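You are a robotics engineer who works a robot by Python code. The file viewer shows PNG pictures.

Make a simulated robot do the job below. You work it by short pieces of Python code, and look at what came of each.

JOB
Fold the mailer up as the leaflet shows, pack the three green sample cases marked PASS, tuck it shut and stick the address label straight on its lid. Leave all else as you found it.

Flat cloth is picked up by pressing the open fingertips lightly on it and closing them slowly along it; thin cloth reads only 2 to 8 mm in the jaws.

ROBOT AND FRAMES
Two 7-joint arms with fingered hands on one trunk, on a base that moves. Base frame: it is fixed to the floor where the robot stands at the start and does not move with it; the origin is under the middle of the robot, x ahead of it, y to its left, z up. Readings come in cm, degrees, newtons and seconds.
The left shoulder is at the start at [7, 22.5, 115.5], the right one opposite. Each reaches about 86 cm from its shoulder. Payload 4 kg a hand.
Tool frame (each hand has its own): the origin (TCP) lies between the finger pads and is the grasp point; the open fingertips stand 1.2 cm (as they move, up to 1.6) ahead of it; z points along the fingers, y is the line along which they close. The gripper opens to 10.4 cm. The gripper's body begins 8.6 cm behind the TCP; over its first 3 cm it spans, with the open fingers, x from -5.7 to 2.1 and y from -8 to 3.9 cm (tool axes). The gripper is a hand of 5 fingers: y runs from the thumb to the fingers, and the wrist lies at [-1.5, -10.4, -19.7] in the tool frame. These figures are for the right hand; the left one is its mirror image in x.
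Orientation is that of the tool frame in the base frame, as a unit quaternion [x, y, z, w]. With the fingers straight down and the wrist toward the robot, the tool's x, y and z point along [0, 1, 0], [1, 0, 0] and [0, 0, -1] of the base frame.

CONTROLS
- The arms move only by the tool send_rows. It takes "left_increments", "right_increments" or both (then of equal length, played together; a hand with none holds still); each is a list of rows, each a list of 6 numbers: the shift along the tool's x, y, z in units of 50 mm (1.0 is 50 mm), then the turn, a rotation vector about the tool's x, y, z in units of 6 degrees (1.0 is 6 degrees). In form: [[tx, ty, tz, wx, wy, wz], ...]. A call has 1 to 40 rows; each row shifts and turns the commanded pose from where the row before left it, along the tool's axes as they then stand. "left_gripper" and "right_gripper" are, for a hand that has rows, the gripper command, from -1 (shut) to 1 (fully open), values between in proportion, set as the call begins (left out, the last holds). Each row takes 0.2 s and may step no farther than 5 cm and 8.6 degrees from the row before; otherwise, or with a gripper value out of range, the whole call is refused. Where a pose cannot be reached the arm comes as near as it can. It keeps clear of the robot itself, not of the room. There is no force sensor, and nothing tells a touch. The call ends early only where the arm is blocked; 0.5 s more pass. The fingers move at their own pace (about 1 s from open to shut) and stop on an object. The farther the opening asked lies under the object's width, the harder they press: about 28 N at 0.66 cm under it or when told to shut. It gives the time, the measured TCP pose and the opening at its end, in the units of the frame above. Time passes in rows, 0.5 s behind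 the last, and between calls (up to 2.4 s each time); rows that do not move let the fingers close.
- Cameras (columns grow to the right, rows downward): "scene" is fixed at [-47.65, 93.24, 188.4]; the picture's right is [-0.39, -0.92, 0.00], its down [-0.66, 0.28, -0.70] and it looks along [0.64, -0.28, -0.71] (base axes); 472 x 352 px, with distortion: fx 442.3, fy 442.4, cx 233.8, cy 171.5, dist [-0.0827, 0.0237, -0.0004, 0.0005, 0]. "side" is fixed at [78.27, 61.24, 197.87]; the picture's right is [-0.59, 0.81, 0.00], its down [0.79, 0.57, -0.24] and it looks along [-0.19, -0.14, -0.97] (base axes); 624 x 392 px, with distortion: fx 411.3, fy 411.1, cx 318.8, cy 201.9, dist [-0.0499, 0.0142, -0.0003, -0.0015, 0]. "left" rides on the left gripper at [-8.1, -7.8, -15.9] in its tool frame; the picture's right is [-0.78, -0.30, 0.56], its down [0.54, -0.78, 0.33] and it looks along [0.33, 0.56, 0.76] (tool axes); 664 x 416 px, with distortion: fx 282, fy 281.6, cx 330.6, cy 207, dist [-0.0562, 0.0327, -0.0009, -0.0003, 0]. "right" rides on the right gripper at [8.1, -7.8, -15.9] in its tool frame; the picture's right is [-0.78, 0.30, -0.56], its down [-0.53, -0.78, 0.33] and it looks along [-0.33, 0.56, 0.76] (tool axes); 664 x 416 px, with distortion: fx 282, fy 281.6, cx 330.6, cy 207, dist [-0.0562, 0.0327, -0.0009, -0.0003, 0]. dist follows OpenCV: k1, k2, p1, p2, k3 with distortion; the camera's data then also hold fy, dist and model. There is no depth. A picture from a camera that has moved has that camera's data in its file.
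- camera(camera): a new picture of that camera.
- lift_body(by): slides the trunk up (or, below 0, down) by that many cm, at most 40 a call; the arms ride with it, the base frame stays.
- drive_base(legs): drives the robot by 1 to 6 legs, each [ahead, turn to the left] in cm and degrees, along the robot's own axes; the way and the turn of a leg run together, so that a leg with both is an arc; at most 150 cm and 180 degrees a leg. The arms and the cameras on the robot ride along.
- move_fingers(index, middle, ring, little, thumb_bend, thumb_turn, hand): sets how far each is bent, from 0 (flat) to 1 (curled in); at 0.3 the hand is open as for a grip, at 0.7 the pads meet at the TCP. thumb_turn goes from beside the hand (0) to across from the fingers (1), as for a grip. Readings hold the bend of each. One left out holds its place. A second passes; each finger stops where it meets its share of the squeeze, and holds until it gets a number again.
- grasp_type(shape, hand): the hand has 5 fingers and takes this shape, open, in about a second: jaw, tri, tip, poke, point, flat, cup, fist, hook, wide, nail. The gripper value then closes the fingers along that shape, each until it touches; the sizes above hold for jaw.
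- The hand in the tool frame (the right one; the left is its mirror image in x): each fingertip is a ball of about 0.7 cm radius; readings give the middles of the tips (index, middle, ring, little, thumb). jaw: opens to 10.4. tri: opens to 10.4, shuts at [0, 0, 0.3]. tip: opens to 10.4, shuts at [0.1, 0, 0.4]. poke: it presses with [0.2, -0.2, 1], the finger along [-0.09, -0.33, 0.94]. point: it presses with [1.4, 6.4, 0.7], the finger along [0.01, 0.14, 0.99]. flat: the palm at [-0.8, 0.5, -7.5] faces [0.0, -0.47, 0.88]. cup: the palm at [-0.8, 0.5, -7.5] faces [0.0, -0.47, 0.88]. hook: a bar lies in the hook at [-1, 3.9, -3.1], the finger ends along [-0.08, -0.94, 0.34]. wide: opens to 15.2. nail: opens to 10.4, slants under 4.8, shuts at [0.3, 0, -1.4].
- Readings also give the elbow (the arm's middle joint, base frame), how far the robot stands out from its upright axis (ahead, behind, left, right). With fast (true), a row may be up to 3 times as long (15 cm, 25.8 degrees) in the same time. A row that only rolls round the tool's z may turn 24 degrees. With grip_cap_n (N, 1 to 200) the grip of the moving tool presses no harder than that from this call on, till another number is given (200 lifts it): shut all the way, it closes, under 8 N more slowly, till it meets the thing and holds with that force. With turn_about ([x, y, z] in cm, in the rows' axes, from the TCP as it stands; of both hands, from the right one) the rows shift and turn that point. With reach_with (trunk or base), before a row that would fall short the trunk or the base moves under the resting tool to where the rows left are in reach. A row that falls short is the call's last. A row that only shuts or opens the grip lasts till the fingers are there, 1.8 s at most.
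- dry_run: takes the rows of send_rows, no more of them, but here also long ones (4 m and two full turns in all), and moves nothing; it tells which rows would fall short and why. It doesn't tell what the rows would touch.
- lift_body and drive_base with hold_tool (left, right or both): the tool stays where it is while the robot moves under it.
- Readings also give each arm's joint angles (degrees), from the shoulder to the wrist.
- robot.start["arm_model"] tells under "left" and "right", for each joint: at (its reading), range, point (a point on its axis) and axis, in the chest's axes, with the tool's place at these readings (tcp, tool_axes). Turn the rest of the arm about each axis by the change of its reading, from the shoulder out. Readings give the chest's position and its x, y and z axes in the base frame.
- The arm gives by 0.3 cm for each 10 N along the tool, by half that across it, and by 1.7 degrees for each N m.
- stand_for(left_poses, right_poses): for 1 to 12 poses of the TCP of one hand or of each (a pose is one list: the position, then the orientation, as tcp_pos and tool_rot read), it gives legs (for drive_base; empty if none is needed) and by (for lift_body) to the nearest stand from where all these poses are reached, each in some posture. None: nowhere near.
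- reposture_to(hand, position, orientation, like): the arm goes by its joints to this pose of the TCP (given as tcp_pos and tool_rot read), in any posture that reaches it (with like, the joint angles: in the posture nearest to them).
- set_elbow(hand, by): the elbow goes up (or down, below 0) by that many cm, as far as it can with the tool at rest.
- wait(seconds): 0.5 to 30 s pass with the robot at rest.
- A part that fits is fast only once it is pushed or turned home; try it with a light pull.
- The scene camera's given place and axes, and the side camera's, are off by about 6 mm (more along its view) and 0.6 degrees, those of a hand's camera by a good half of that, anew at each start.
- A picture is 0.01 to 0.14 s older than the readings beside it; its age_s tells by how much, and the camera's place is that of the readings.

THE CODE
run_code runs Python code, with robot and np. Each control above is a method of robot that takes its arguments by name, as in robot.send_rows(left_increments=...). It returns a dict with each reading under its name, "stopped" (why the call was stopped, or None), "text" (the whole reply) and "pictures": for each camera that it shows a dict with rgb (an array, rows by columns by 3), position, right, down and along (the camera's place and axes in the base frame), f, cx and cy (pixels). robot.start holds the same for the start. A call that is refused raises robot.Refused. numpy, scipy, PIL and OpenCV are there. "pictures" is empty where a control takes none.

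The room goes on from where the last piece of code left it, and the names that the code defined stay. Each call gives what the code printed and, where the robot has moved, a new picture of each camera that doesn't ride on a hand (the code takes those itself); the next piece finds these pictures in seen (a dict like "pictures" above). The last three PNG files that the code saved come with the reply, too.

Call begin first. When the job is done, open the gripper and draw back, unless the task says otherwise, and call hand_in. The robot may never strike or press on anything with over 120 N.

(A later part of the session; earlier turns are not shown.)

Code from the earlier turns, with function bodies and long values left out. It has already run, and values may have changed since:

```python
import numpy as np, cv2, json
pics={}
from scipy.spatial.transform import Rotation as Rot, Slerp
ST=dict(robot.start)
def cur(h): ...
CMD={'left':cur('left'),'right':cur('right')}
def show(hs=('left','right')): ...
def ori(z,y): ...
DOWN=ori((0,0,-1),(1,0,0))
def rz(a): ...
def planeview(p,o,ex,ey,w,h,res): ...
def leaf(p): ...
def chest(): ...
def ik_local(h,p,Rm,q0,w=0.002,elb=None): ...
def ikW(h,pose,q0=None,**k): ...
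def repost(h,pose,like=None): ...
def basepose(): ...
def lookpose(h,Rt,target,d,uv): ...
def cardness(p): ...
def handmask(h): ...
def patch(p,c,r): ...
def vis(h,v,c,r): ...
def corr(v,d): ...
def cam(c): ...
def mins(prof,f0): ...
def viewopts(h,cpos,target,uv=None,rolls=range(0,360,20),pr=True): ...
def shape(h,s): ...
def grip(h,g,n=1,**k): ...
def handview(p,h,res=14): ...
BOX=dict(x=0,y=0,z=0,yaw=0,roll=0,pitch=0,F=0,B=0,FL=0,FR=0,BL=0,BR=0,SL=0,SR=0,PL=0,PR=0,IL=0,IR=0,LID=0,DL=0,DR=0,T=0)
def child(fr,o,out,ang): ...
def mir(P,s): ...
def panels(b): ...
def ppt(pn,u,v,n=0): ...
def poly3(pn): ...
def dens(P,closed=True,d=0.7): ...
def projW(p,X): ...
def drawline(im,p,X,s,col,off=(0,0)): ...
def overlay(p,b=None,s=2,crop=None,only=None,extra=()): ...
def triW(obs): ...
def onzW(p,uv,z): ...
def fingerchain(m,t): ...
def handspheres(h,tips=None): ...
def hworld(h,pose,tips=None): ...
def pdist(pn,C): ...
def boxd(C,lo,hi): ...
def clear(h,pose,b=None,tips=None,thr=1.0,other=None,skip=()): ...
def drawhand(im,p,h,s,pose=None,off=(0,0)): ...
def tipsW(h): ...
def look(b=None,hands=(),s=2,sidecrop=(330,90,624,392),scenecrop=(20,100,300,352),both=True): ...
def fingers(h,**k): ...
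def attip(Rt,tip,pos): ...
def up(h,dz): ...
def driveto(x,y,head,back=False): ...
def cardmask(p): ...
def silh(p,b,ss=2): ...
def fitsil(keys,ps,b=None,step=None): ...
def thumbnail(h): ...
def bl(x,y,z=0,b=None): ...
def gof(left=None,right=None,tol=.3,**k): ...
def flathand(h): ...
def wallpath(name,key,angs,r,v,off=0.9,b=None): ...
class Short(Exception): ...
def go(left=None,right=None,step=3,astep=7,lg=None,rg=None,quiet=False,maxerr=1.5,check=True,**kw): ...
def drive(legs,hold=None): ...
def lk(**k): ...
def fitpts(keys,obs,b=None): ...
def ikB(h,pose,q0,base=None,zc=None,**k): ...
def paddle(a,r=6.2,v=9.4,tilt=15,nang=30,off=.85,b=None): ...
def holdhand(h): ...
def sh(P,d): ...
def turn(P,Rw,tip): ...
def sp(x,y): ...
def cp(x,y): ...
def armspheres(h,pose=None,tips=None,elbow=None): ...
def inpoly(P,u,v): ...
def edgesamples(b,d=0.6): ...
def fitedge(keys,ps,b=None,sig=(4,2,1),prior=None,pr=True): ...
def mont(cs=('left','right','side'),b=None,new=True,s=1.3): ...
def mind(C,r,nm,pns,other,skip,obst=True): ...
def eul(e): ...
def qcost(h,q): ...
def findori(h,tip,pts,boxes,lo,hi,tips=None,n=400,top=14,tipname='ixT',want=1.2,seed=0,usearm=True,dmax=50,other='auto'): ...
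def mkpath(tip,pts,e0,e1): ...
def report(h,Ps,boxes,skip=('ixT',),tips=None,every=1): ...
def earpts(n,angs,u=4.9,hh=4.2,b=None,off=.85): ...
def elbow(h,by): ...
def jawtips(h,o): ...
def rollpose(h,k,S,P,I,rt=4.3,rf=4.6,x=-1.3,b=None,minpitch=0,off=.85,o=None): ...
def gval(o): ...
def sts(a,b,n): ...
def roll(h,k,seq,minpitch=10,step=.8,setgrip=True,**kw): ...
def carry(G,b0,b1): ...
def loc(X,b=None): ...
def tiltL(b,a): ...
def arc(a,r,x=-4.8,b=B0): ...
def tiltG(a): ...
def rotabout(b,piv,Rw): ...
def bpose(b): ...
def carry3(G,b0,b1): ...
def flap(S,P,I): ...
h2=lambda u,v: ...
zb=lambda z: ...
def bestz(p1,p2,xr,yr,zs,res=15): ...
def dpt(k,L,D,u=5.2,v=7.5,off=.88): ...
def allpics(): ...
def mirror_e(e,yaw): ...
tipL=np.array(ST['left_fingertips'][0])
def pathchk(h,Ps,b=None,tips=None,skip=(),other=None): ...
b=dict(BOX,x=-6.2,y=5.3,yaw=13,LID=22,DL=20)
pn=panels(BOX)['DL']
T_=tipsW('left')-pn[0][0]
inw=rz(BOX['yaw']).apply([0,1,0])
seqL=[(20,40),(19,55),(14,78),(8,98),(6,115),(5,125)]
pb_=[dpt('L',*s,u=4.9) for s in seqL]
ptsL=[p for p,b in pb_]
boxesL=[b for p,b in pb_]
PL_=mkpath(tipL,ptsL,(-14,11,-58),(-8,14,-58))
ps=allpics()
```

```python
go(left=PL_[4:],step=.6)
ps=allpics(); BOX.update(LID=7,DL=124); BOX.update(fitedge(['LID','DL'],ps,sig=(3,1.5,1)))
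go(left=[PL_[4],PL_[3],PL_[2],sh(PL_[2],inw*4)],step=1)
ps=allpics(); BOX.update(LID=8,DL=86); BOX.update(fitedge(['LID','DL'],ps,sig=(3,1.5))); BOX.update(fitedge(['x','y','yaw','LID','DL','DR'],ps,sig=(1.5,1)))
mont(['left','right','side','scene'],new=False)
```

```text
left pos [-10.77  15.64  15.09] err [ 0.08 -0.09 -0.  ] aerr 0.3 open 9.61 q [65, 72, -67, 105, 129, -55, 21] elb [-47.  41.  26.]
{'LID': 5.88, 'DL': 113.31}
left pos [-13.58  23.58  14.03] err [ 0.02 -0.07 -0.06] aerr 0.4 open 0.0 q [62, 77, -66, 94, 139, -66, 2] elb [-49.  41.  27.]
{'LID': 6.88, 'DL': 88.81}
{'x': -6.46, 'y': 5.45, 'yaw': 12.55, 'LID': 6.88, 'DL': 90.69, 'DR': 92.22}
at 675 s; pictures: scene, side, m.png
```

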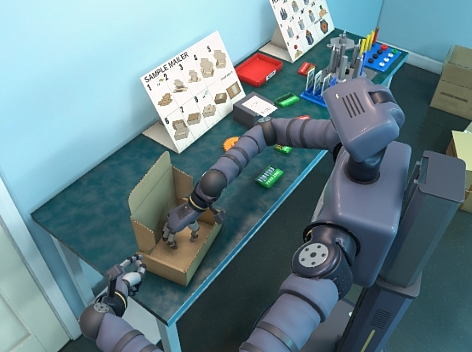

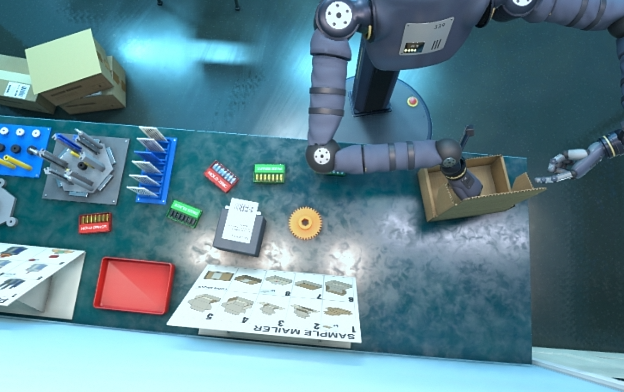

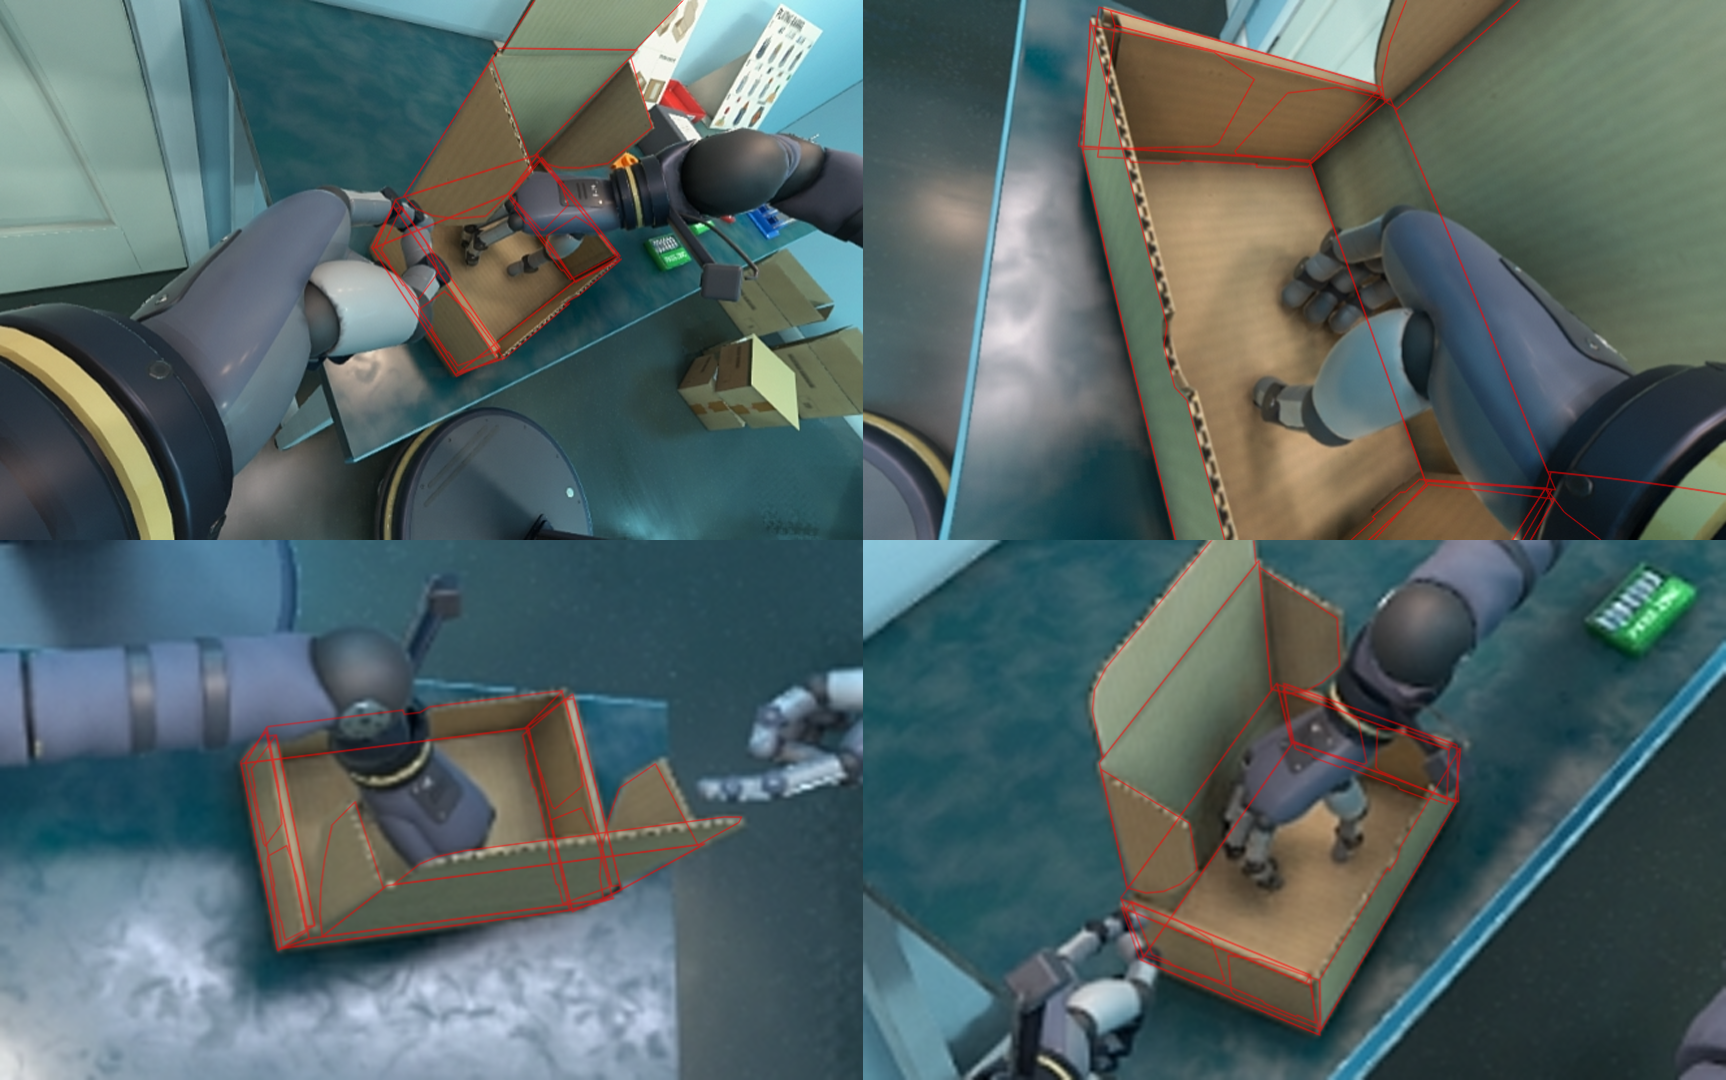

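```python
BOX.update(DL=89,DR=88)
def tuckpose(h,L,T,lag,u=4.9,y=2.0,psi=20):
    b=dict(BOX,LID=L,T=T); pn=panels(b)['T']; O,U,V,N=pn[0]; inw=rz(b['yaw']).apply([0,1,0])
    p=ppt(pn,u,y*np.sign(V@inw),-.08); Rt=ori(-U,-N)*Rot.from_rotvec([0,np.radians(psi if h=='right' else -psi),0])
    Rt=Rot.from_rotvec(inw*np.radians(lag))*Rt
    return attip(Rt,(0,0,.33),p),b
seqT=[(7,0,0),(22,2,-15),(20,15,-12),(15,30,-5),(10,50,5),(6,75,15),(4,90,22),(3,101,28)]
TP=[tuckpose('left',*s) for s in seqT]; q=np.array([50,40,-40,100,60,-70,20.])
for s,(P,b) in zip(seqT,TP):
    q,e,el=ikB('left',P,q,w=1e-3); print(s,loc(P[0]).round(1),'wrist',loc(P[0]+P[1].apply([1.5,-10.4,-19.7])).round(0),q.round(),round(e,2),clear('left',P,b,jawtips('left',.2),thr=1.2,skip=('ixT','miT','riT','thT')))
for x,y,hy,o in[(-4.3,-11.2,60,8),(-4.3,-11.2,75,8),(-4,-11.2,90,8),(-4.5,-10.5,70,8),(-4.5,-11.2,70,6)]:
    RH=(bl(x,y,1.05),rz(hy+BOX['yaw'])*DOWN); q,e,el=ikB('right',RH,[60,30,-70,105,50,-70,20],w=1e-3); A=armspheres('right',RH,jawtips('right',o),el)
    print(x,y,hy,o,q.round(),[mind(*A,{k:v for k,v in panels(dict(BOX,LID=L)).items() if k!='base'},None,(),obst=False) for L in(6,15,25)],min(mind(*hworld('left',P,jawtips('left',.2)),{},A,(),obst=False)[0] for P,b in TP))
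```

```text
(7, 0, 0) [ 7.5  2.1 26.8] wrist [-3. 10. 44.] [ 71.  32. -37. 109.  59. -99.  59.] 0.0 {'T': ('liT', 0.3)}
(22, 2, -15) [ 2.2  2.1 25.9] wrist [-16.  10.  35.] [ 51.  43. -35. 140.  29. -82.  64.] 0.0 {'T': ('liT', 0.2)}
(20, 15, -12) [ 1.8  2.1 25.6] wrist [-18.  10.  32.] [ 44.  45. -36. 144.  18. -75.  65.] 0.01 {'T': ('liT', 0.2)}
(15, 30, -5) [ 2.3  2.1 25.4] wrist [-18.  10.  31.] [ 42.  45. -36. 144.  13. -71.  65.] 0.0 {'T': ('liT', 0.3)}
(10, 50, 5) [ 2.7  2.1 24.6] wrist [-18.  10.  28.] [ 36.  46. -37. 144.   4. -64.  66.] 0.0 {'T': ('th', 0.3)}
(6, 75, 15) [ 2.9  2.1 23. ] wrist [-18.  10.  23.] [ 23.  44. -36. 142. -18. -50.  70.] 0.0 {'T': ('th', 0.1)}
(4, 90, 22) [ 3.2  2.1 21.9] wrist [-17.  10.  19.] [ 15.  41. -34. 138. -32. -40.  74.] 0.0 {'T': ('th', 0.0)}
(3, 101, 28) [ 3.5  2.1 21. ] wrist [-17.  10.  17.] [ 10.  38. -31. 135. -41. -33.  77.] 0.0 {'T': ('th', -0.1)}
-4.3 -11.2 60 8 [ 55.  37. -70. 121.  53. -66.  19.] [(-0.12, 'PR', 'li'), (-0.12, 'PR', 'li'), (-0.19, 'DR', 'li')] 9.1
-4.3 -11.2 75 8 [ 56.  37. -69. 116.  67. -63.  -2.] [(0.83, 'PR', 'li'), (0.22, 'DR', 'palm'), (-0.87, 'DR', 'palm')] 12.05
-4 -11.2 90 8 [ 55.  35. -65. 109.  78. -67. -23.] [(0.77, 'DR', 'palm'), (-0.28, 'DR', 'palm'), (-1.19, 'DR', 'palm')] 12.23
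-4.5 -10.5 70 8 [ 56.  36. -70. 117.  61. -64.   7.] [(0.94, 'PR', 'li'), (0.33, 'DR', 'palm'), (-0.87, 'DR', 'palm')] 10.37
-4.5 -11.2 70 6 [ 56.  38. -70. 118.  62. -63.   6.] [(0.41, 'PR', 'li'), (0.41, 'PR', 'li'), (-0.47, 'DR', 'li')] 11.06
at 675 s; pictures: none, as the robot has not moved
```

```python
ex=rz(BOX['yaw']).apply([1,0,0]); inw=rz(BOX['yaw']).apply([0,1,0])
go(right=[up('right',2),sh(CMD['right'],-2.5*ex+(0,0,9)),sh(CMD['right'],-5*ex+(0,0,12))],left=[sh(CMD['left'],-6*ex+inw*2+(0,0,3))],step=1.5,quiet=True)
drive([[-7,0]])
shape('left','jaw'); grip('left',gval(3.2),3); grip('right',gval(8),3)
ps=allpics(); BOX.update(fitedge(['x','y','yaw','LID','DL','DR','T'],ps,sig=(2,1)))
RH=(bl(-4.5,-10.5,1.0),rz(70+BOX['yaw'])*DOWN)
pr=[sh(RH,-4*ex+(0,0,12)),sh(RH,-1.5*ex+(0,0,9)),sh(RH,(0,0,4)),sh(RH,(0,0,1))]
seqT=[(BOX['LID'],0,0),(18,2,-15),(17,15,-12),(14,30,-5),(10,50,4),(6,75,12),(4,90,18),(3,101,22)]
TP=[tuckpose('left',*s,u=5.4) for s in seqT]
pl=[(bl(-6,14,30),TP[0][0][1]),sh(TP[0][0],-2*ex+(0,0,6)),sh(TP[0][0],(0,0,4))]
c1=pathchk('left',pl); c2=pathchk('right',pr[:-1])
if min(c1,c2)>.5:
    gof(left=pl); go(right=pr,step=2); go(right=sh(RH,(0,0,-.6)),step=.5)
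    mont(['left','right','side','scene'])
```

```text
stopped None base W [-57.2 -17.   14.4]
{'x': -6.46, 'y': 5.34, 'yaw': 12.35, 'LID': 6.88, 'DL': 82.62, 'DR': 86.12, 'T': -3.38}
left min (2.19, 'T', 'riT') at 25 of 26
right min (-0.59, 'DR', 'palm') at 13 of 14
at 683 s; pictures: scene, side
```

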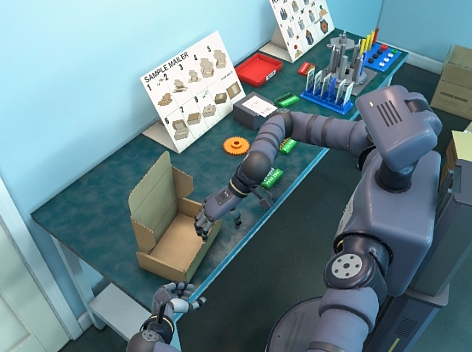

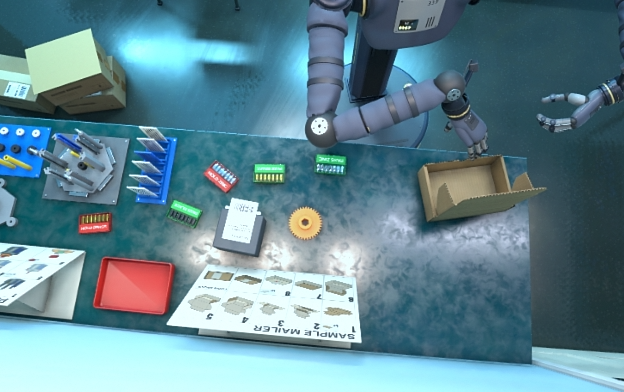

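```python
RH=(bl(-5.5,-10.5,1.0),rz(70+BOX['yaw'])*DOWN)
pr=[sh(RH,-4*ex+(0,0,12)),sh(RH,-1.2*ex+(0,0,8)),sh(RH,-.6*ex+(0,0,4)),sh(RH,(0,0,1))]
c2=pathchk('right',pr[:-1])
if c2>.3:
    gof(left=pl,right=pr[0]); go(right=pr[1:],step=1.5); go(right=sh(RH,(0,0,-.6)),step=.5)
    mont(['left','right','side','scene'])
```

```text
right min (0.99, 'DR', 'palm') at 13 of 14
refix ['left', 'right']
left pos [ 0.55  9.1  31.27] err [ 0.06  0.07 -0.  ] aerr 0.2 open 3.24 q [93, 35, -62, 89, 72, -82, 55] elb [-33.  30.  33.]
right pos [-13.29  -6.97  13.01] err [ 0.2  -0.01  0.01] aerr 0.5 open 7.97 q [71, 35, -65, 116, 76, -72, 8] elb [-14. -47.  23.]
right pos [-9.4  -6.28  2.06] err [ 0.18 -0.18  0.06] aerr 0.5 open 7.97 q [61, 34, -70, 105, 69, -61, -3] elb [-16. -47.  18.]
right pos [-9.31 -6.18  0.99] err [ 0.28 -0.09  0.59] aerr 1.1 open 7.85 q [60, 34, -71, 105, 68, -59, -4] elb [-16. -47.  17.]
at 691 s; pictures: scene, side, m.png
```

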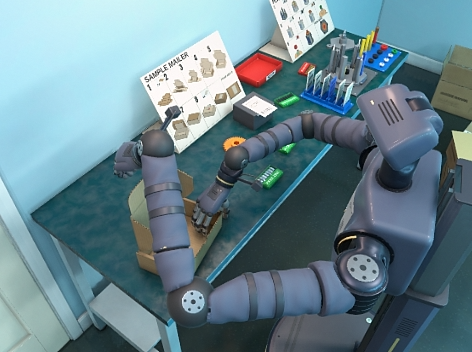

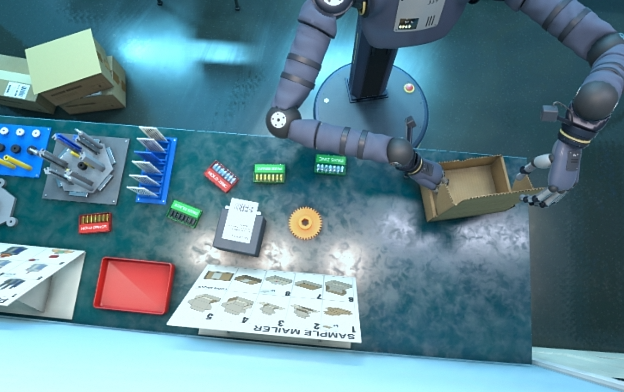

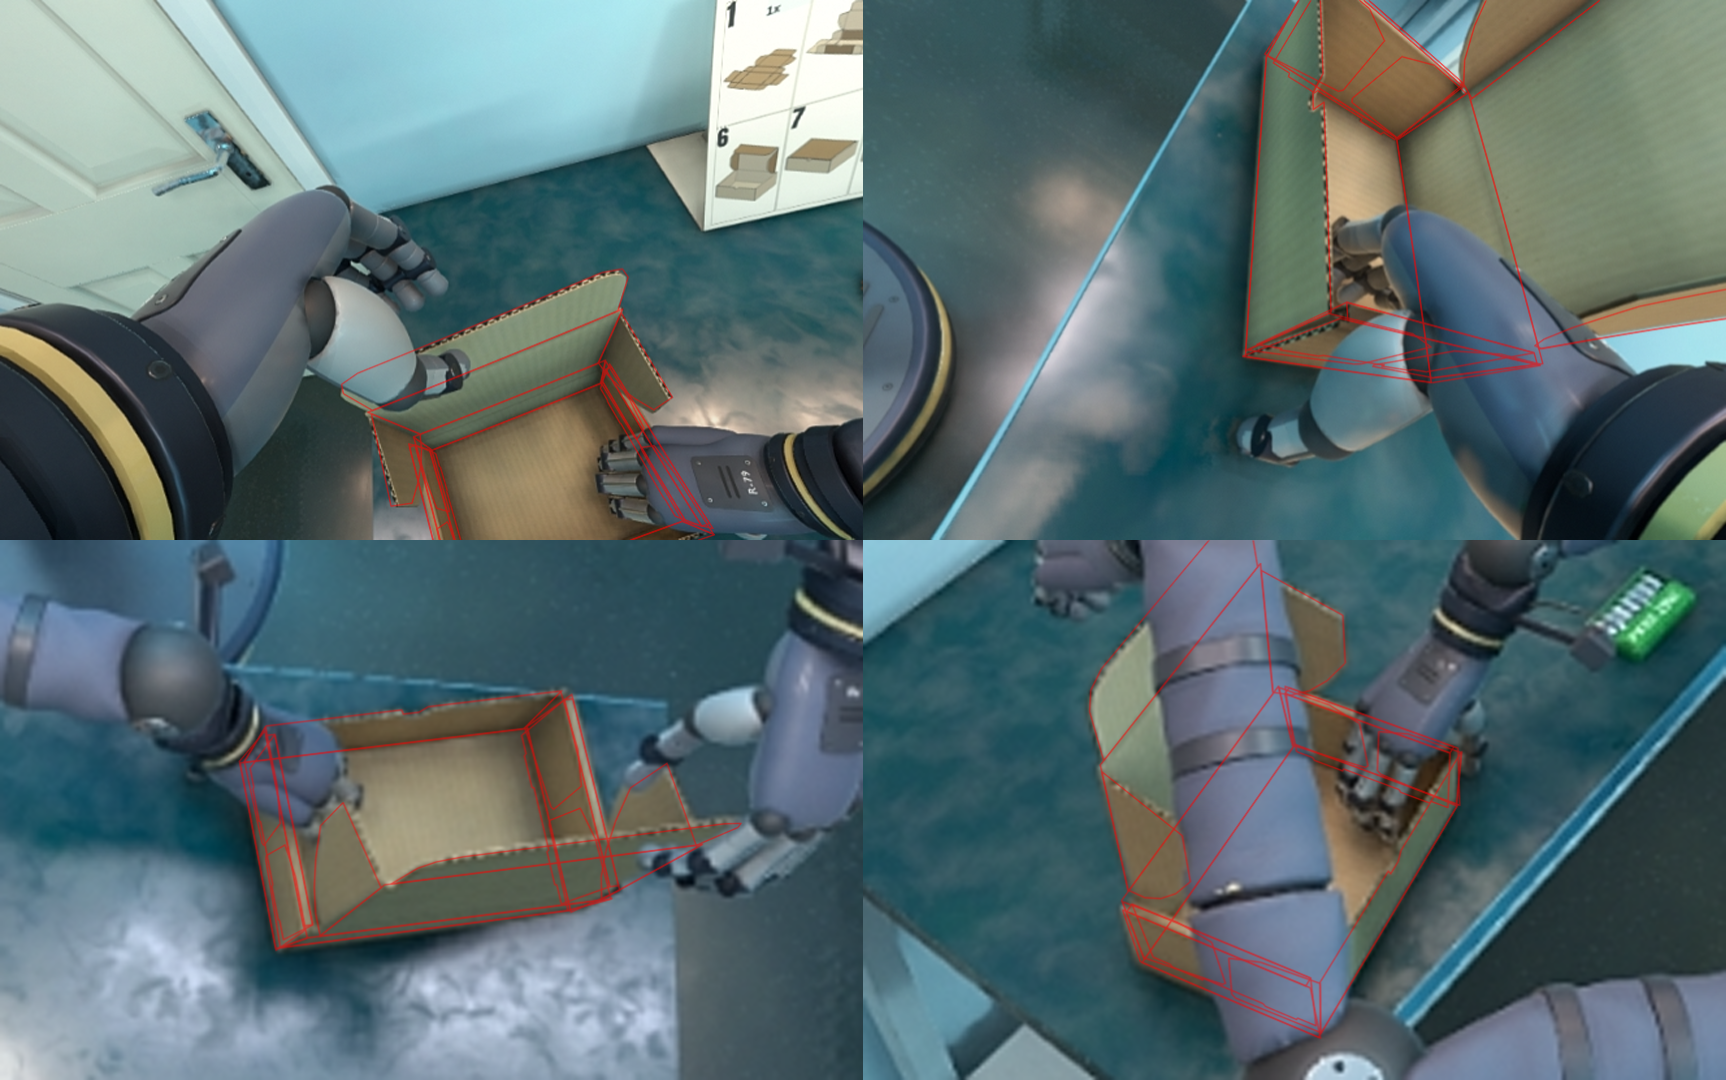

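```python
def tp_(s,u=5.3): 
    P,b=tuckpose('left',*s,u=u); return (P[0],P[1]*rz(6)),b
TP=[tp_(s) for s in seqT]
go(left=TP[0][0],step=1)
grip('left',-1,3); print(ST['left_opening'])
go(left=[p for p,b in TP[1:4]],step=.7,astep=3)
ps=allpics(); BOX.update(LID=14,T=30); BOX.update(fitedge(['LID','T'],ps,sig=(4,2,1)))
mont(['left','right','side','scene'],new=False)
```

```text
left pos [ 0.55  8.93 27.17] err [ 0.07 -0.09 -0.  ] aerr 0.3 open 3.24 q [87, 37, -62, 92, 72, -75, 50] elb [-35.  32.  31.]
0.0
left pos [-4.58  7.95 26.35] err [-0.01  0.03  0.53] aerr 0.4 open 0.0 q [68, 54, -62, 129, 17, -53, 75] elb [-44.  36.  24.]
{'LID': 20.75, 'T': 3.0}
at 699 s; pictures: scene, side, m.png
```

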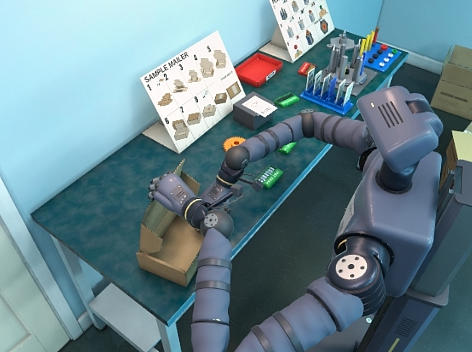

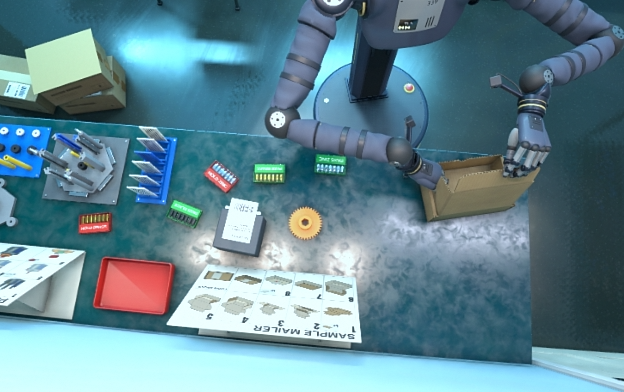

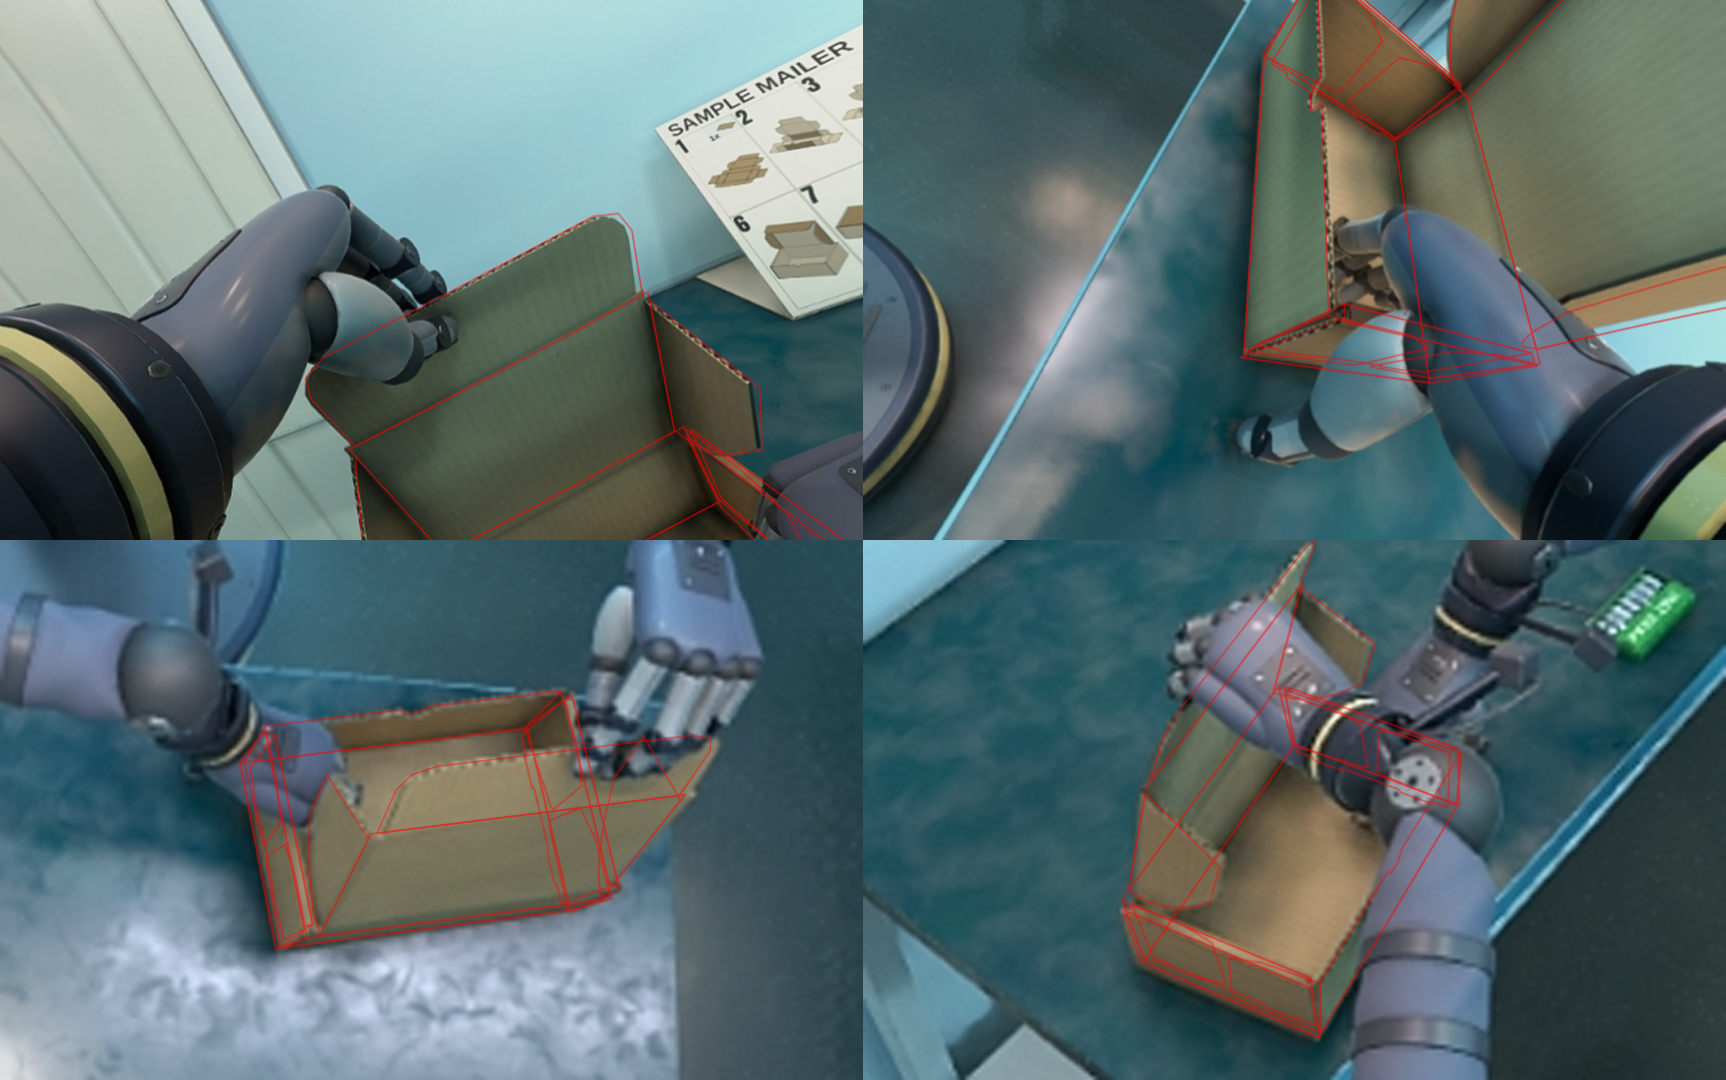

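```python
go(left=[tp_((15,36,-8))[0],tp_((13,43,-4))[0]],step=.3,astep=2)
ps=allpics()
best=[]
for L,T in[(22,10),(13,40)]:
    b=dict(BOX,LID=L,T=T); b.update(fitedge(['LID','T'],ps,b,sig=(3,1.5,1))); best.append(b)
BOX.update(best[1]); mont(['left','right','side','scene'],new=False)
```

```text
left pos [-5.46  7.71 25.84] err [-0.32 -0.08  0.8 ] aerr 0.6 open 0.0 q [57, 55, -59, 131, -6, -48, 81] elb [-46.  36.  21.]
{'LID': 19.0, 'T': 16.38}
{'LID': 19.75, 'T': 63.62}
at 701 s; pictures: scene, side, m.png
```

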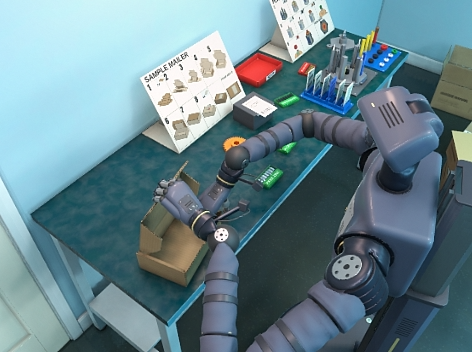

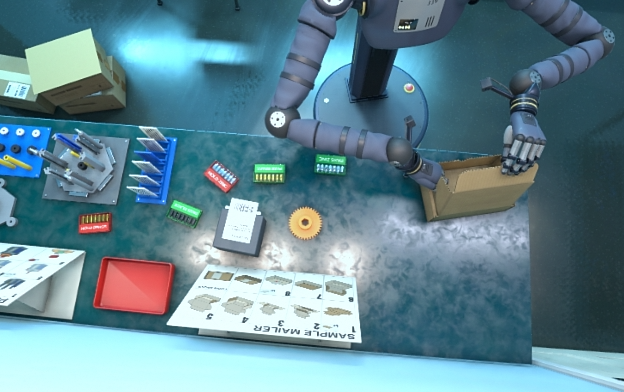

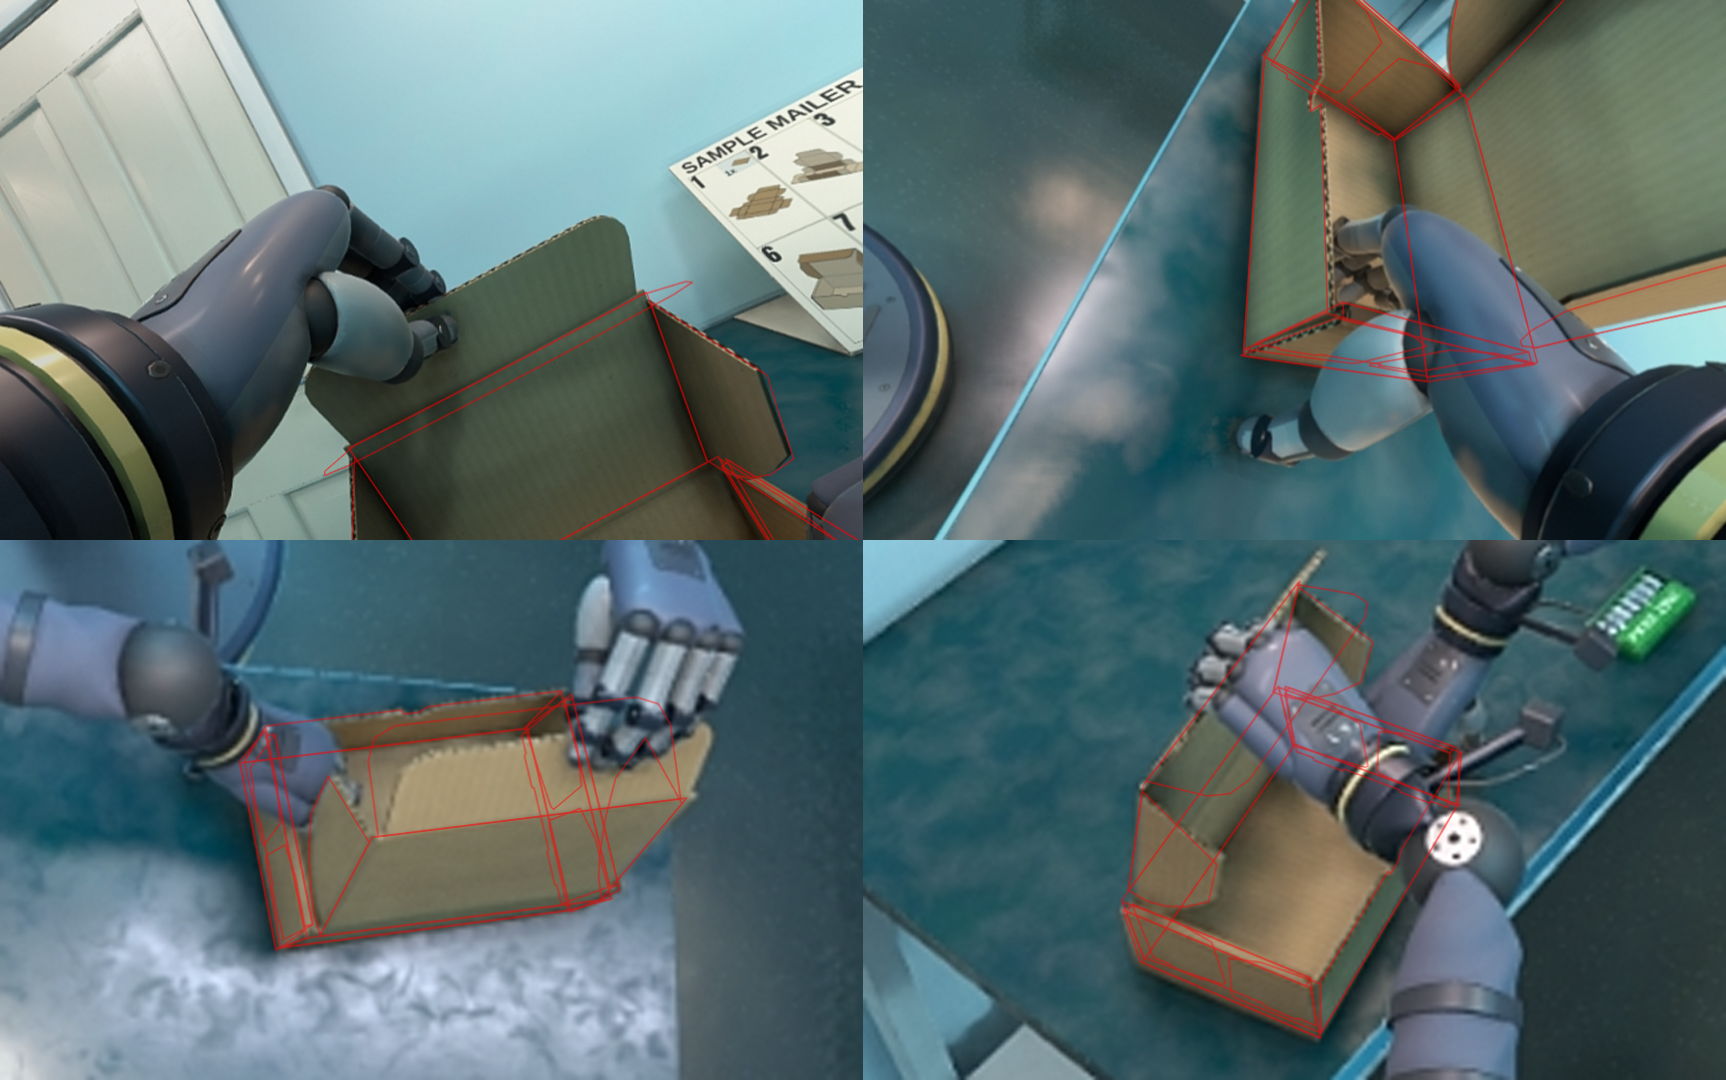

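```python
BOX.update(best[0])
def fitLT(starts):
    ps=allpics(); out=[]
    for L,T in starts:
        b=dict(BOX,LID=L,T=T); b.update(fitedge(['LID','T'],ps,b,sig=(3,1.5,1))); out.append(b)
    return out
go(left=[tp_((13,50,2))[0],tp_((12,57,6))[0]],step=.3,astep=2)
best=fitLT([(15,35),(12,55)]); BOX.update(best[0]); mont(['left','right','side','scene'],new=False)
```

```text
left pos [-5.8   7.63 24.75] err [-0.24 -0.07  0.69] aerr 1.0 open 0.0 q [52, 55, -58, 132, -15, -46, 84] elb [-47.  36.  19.]
{'LID': 15.0, 'T': 41.19}
{'LID': 14.81, 'T': 41.5}
at 702 s; pictures: scene, side, m.png
```

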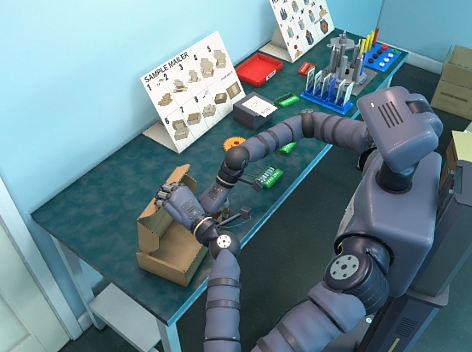

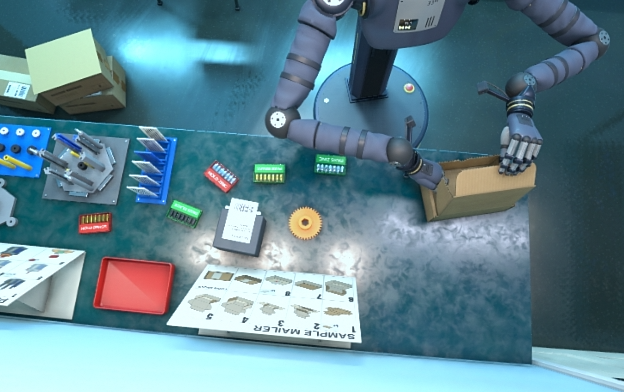

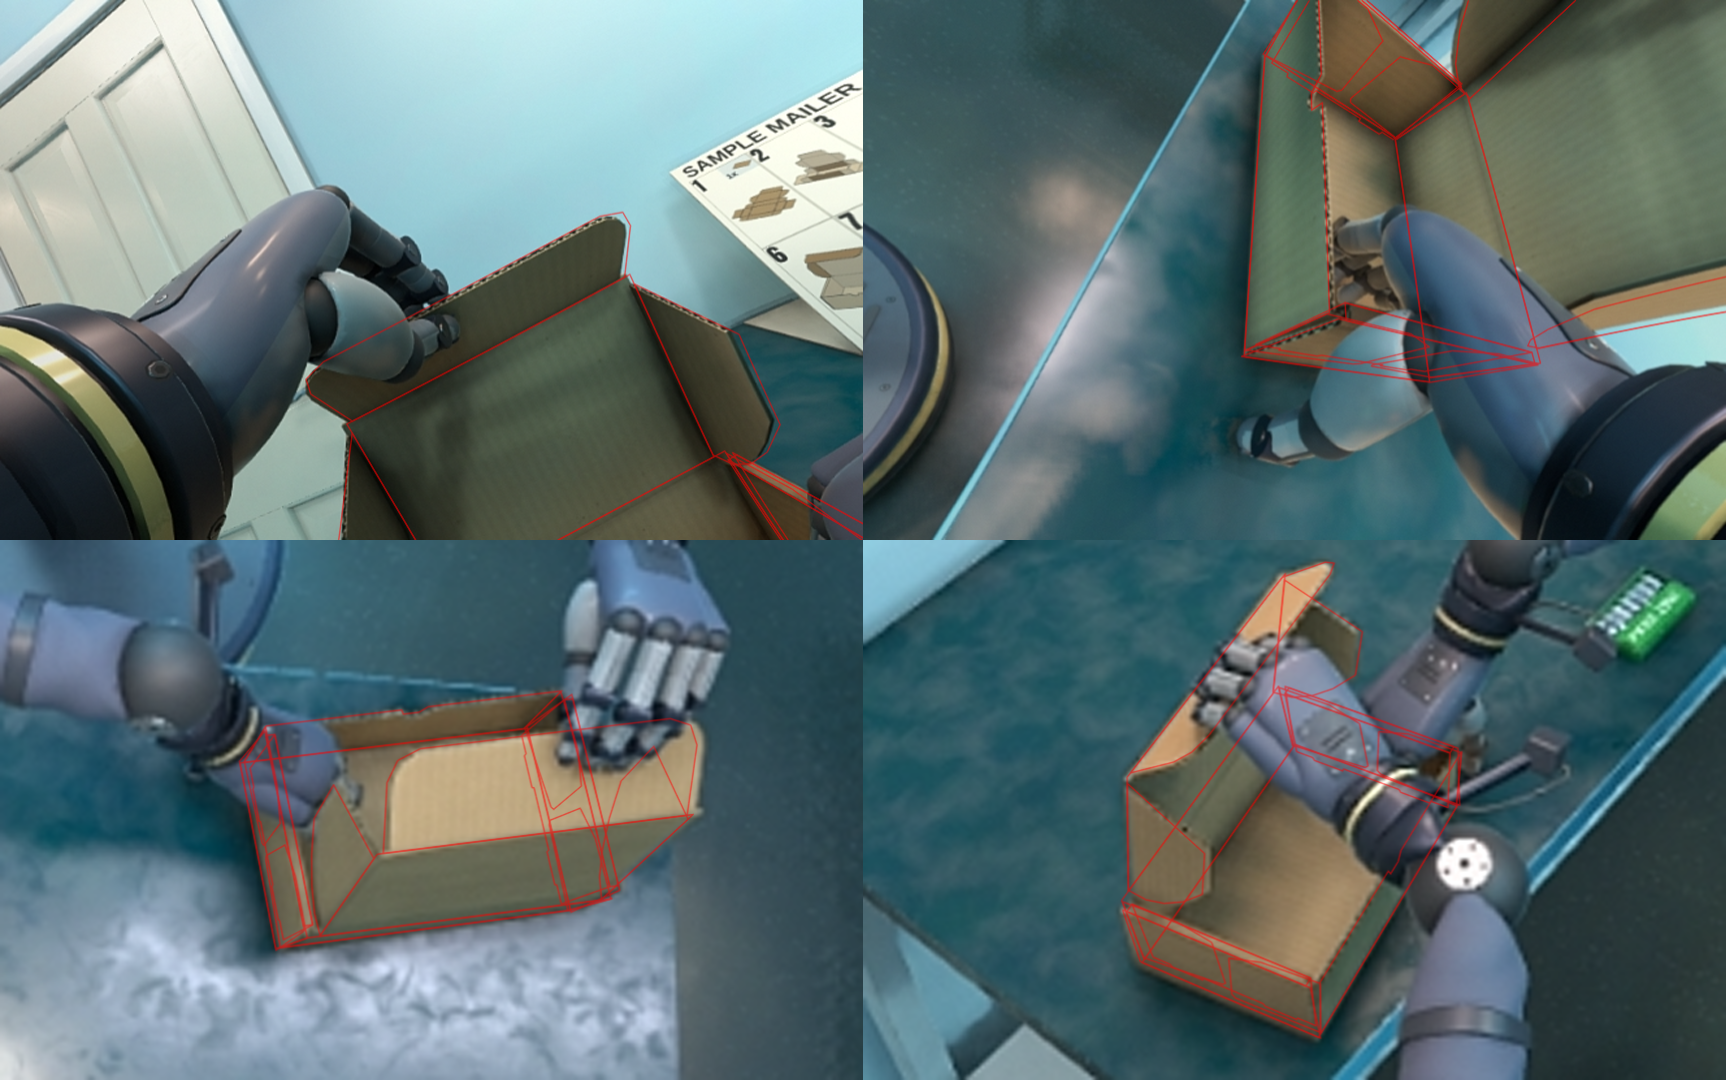

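```python
go(left=[tp_(s)[0] for s in[(10,70,12),(7,85,17),(5,98,21)]],step=.4,astep=2.5)
best=fitLT([(8,88)]); BOX.update(best[0]); mont(['left','right','side','scene'],new=False)
```

```text
left pos [-4.56  7.78 21.57] err [-0.14 -0.17  0.56] aerr 1.0 open 0.0 q [31, 47, -50, 121, -67, -35, 108] elb [-49.  32.  11.]
{'LID': 4.81, 'T': 91.38}
at 704 s; pictures: scene, side, m.png
```

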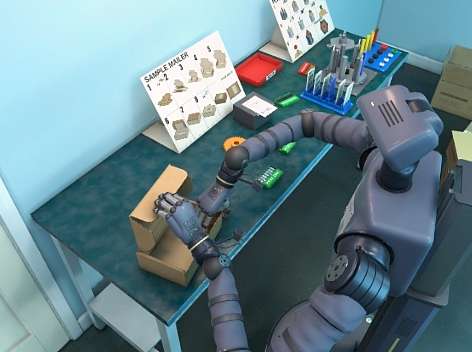

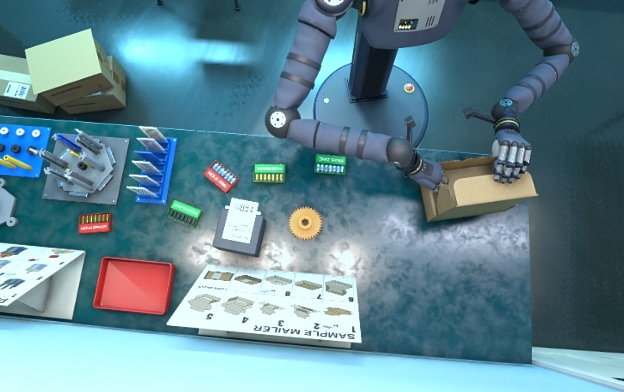

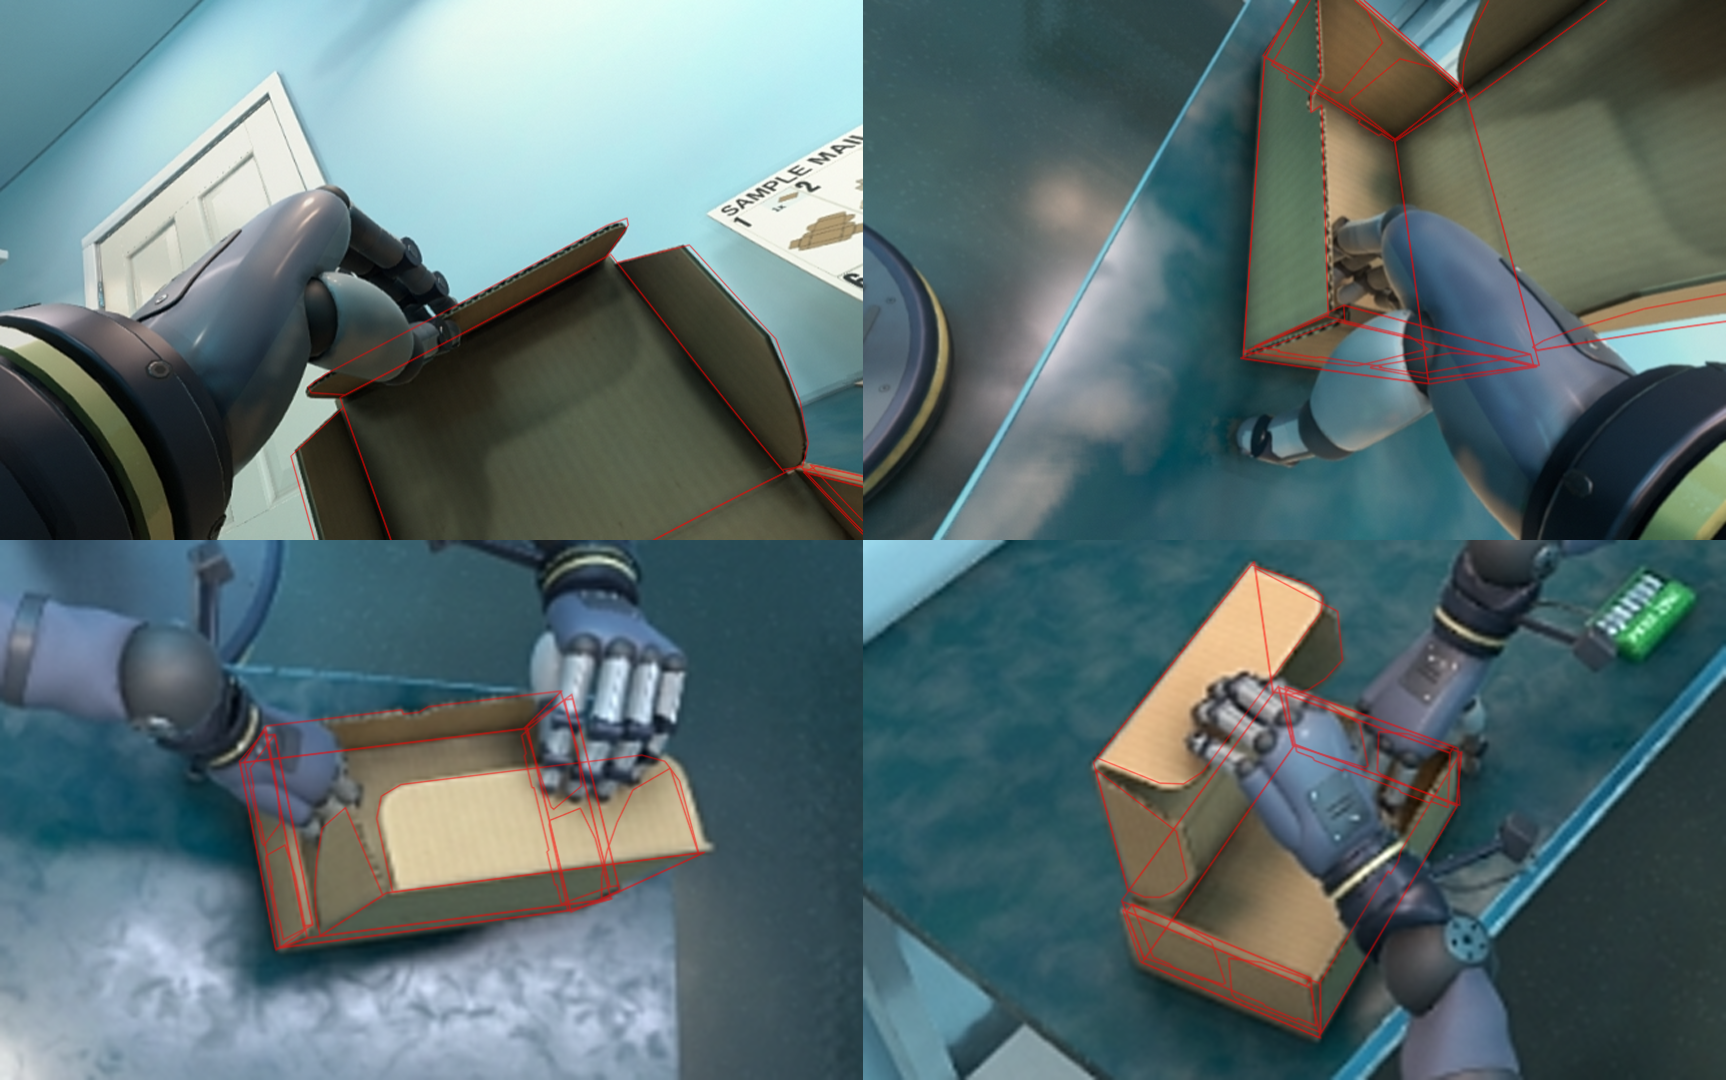

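```python
go(left=[tp_(s)[0] for s in[(5,110,24)]],step=.4,astep=2.5)
best=fitLT([(5,102)]); print(best[0]['T'])
for s in[(5,100,22),(6,90,18),(6,80,12),(6,70,6)]:
    go(left=tp_(s)[0],step=.4,astep=3,quiet=True); print(s,(cur('left')[0]-CMD['left'][0]).round(2))
grip('left',gval(4),4)
go(left=(CMD['left'][0]+CMD['left'][1].apply([0,0,-6]),CMD['left'][1]),step=1.5)
best=fitLT([(6,65)]); BOX.update(best[0]); BOX.update(fitedge(['x','y','yaw','LID','T','DL','DR'],[pics[c] for c in('left','right','side','scene')],sig=(1.5,1))); mont(['left','right','side','scene'],new=False)
```

```text
left pos [-4.38  7.96 20.49] err [-0.19 -0.04  0.6 ] aerr 0.7 open 0.0 q [28, 44, -51, 114, -92, -38, 126] elb [-49.  31.  10.]
{'LID': 4.44, 'T': 102.38}
102.38
(5, 100, 22) [-0.02 -0.08  0.39]
(6, 90, 18) [-0.06 -0.07  0.28]
(6, 80, 12) [ 0.04 -0.14  0.06]
(6, 70, 6) [ 0.2   0.07 -0.02]
left pos [-9.71  8.84 25.9 ] err [ 0.07 -0.04 -0.05] aerr 0.2 open 3.96 q [41, 60, -51, 138, -26, -44, 89] elb [-51.  37.  19.]
{'LID': 7.12, 'T': 65.0}
{'x': -6.46, 'y': 5.51, 'yaw': 12.8, 'LID': 7.12, 'T': 65.19, 'DL': 85.81, 'DR': 84.25}
at 713 s; pictures: scene, side, m.png
```

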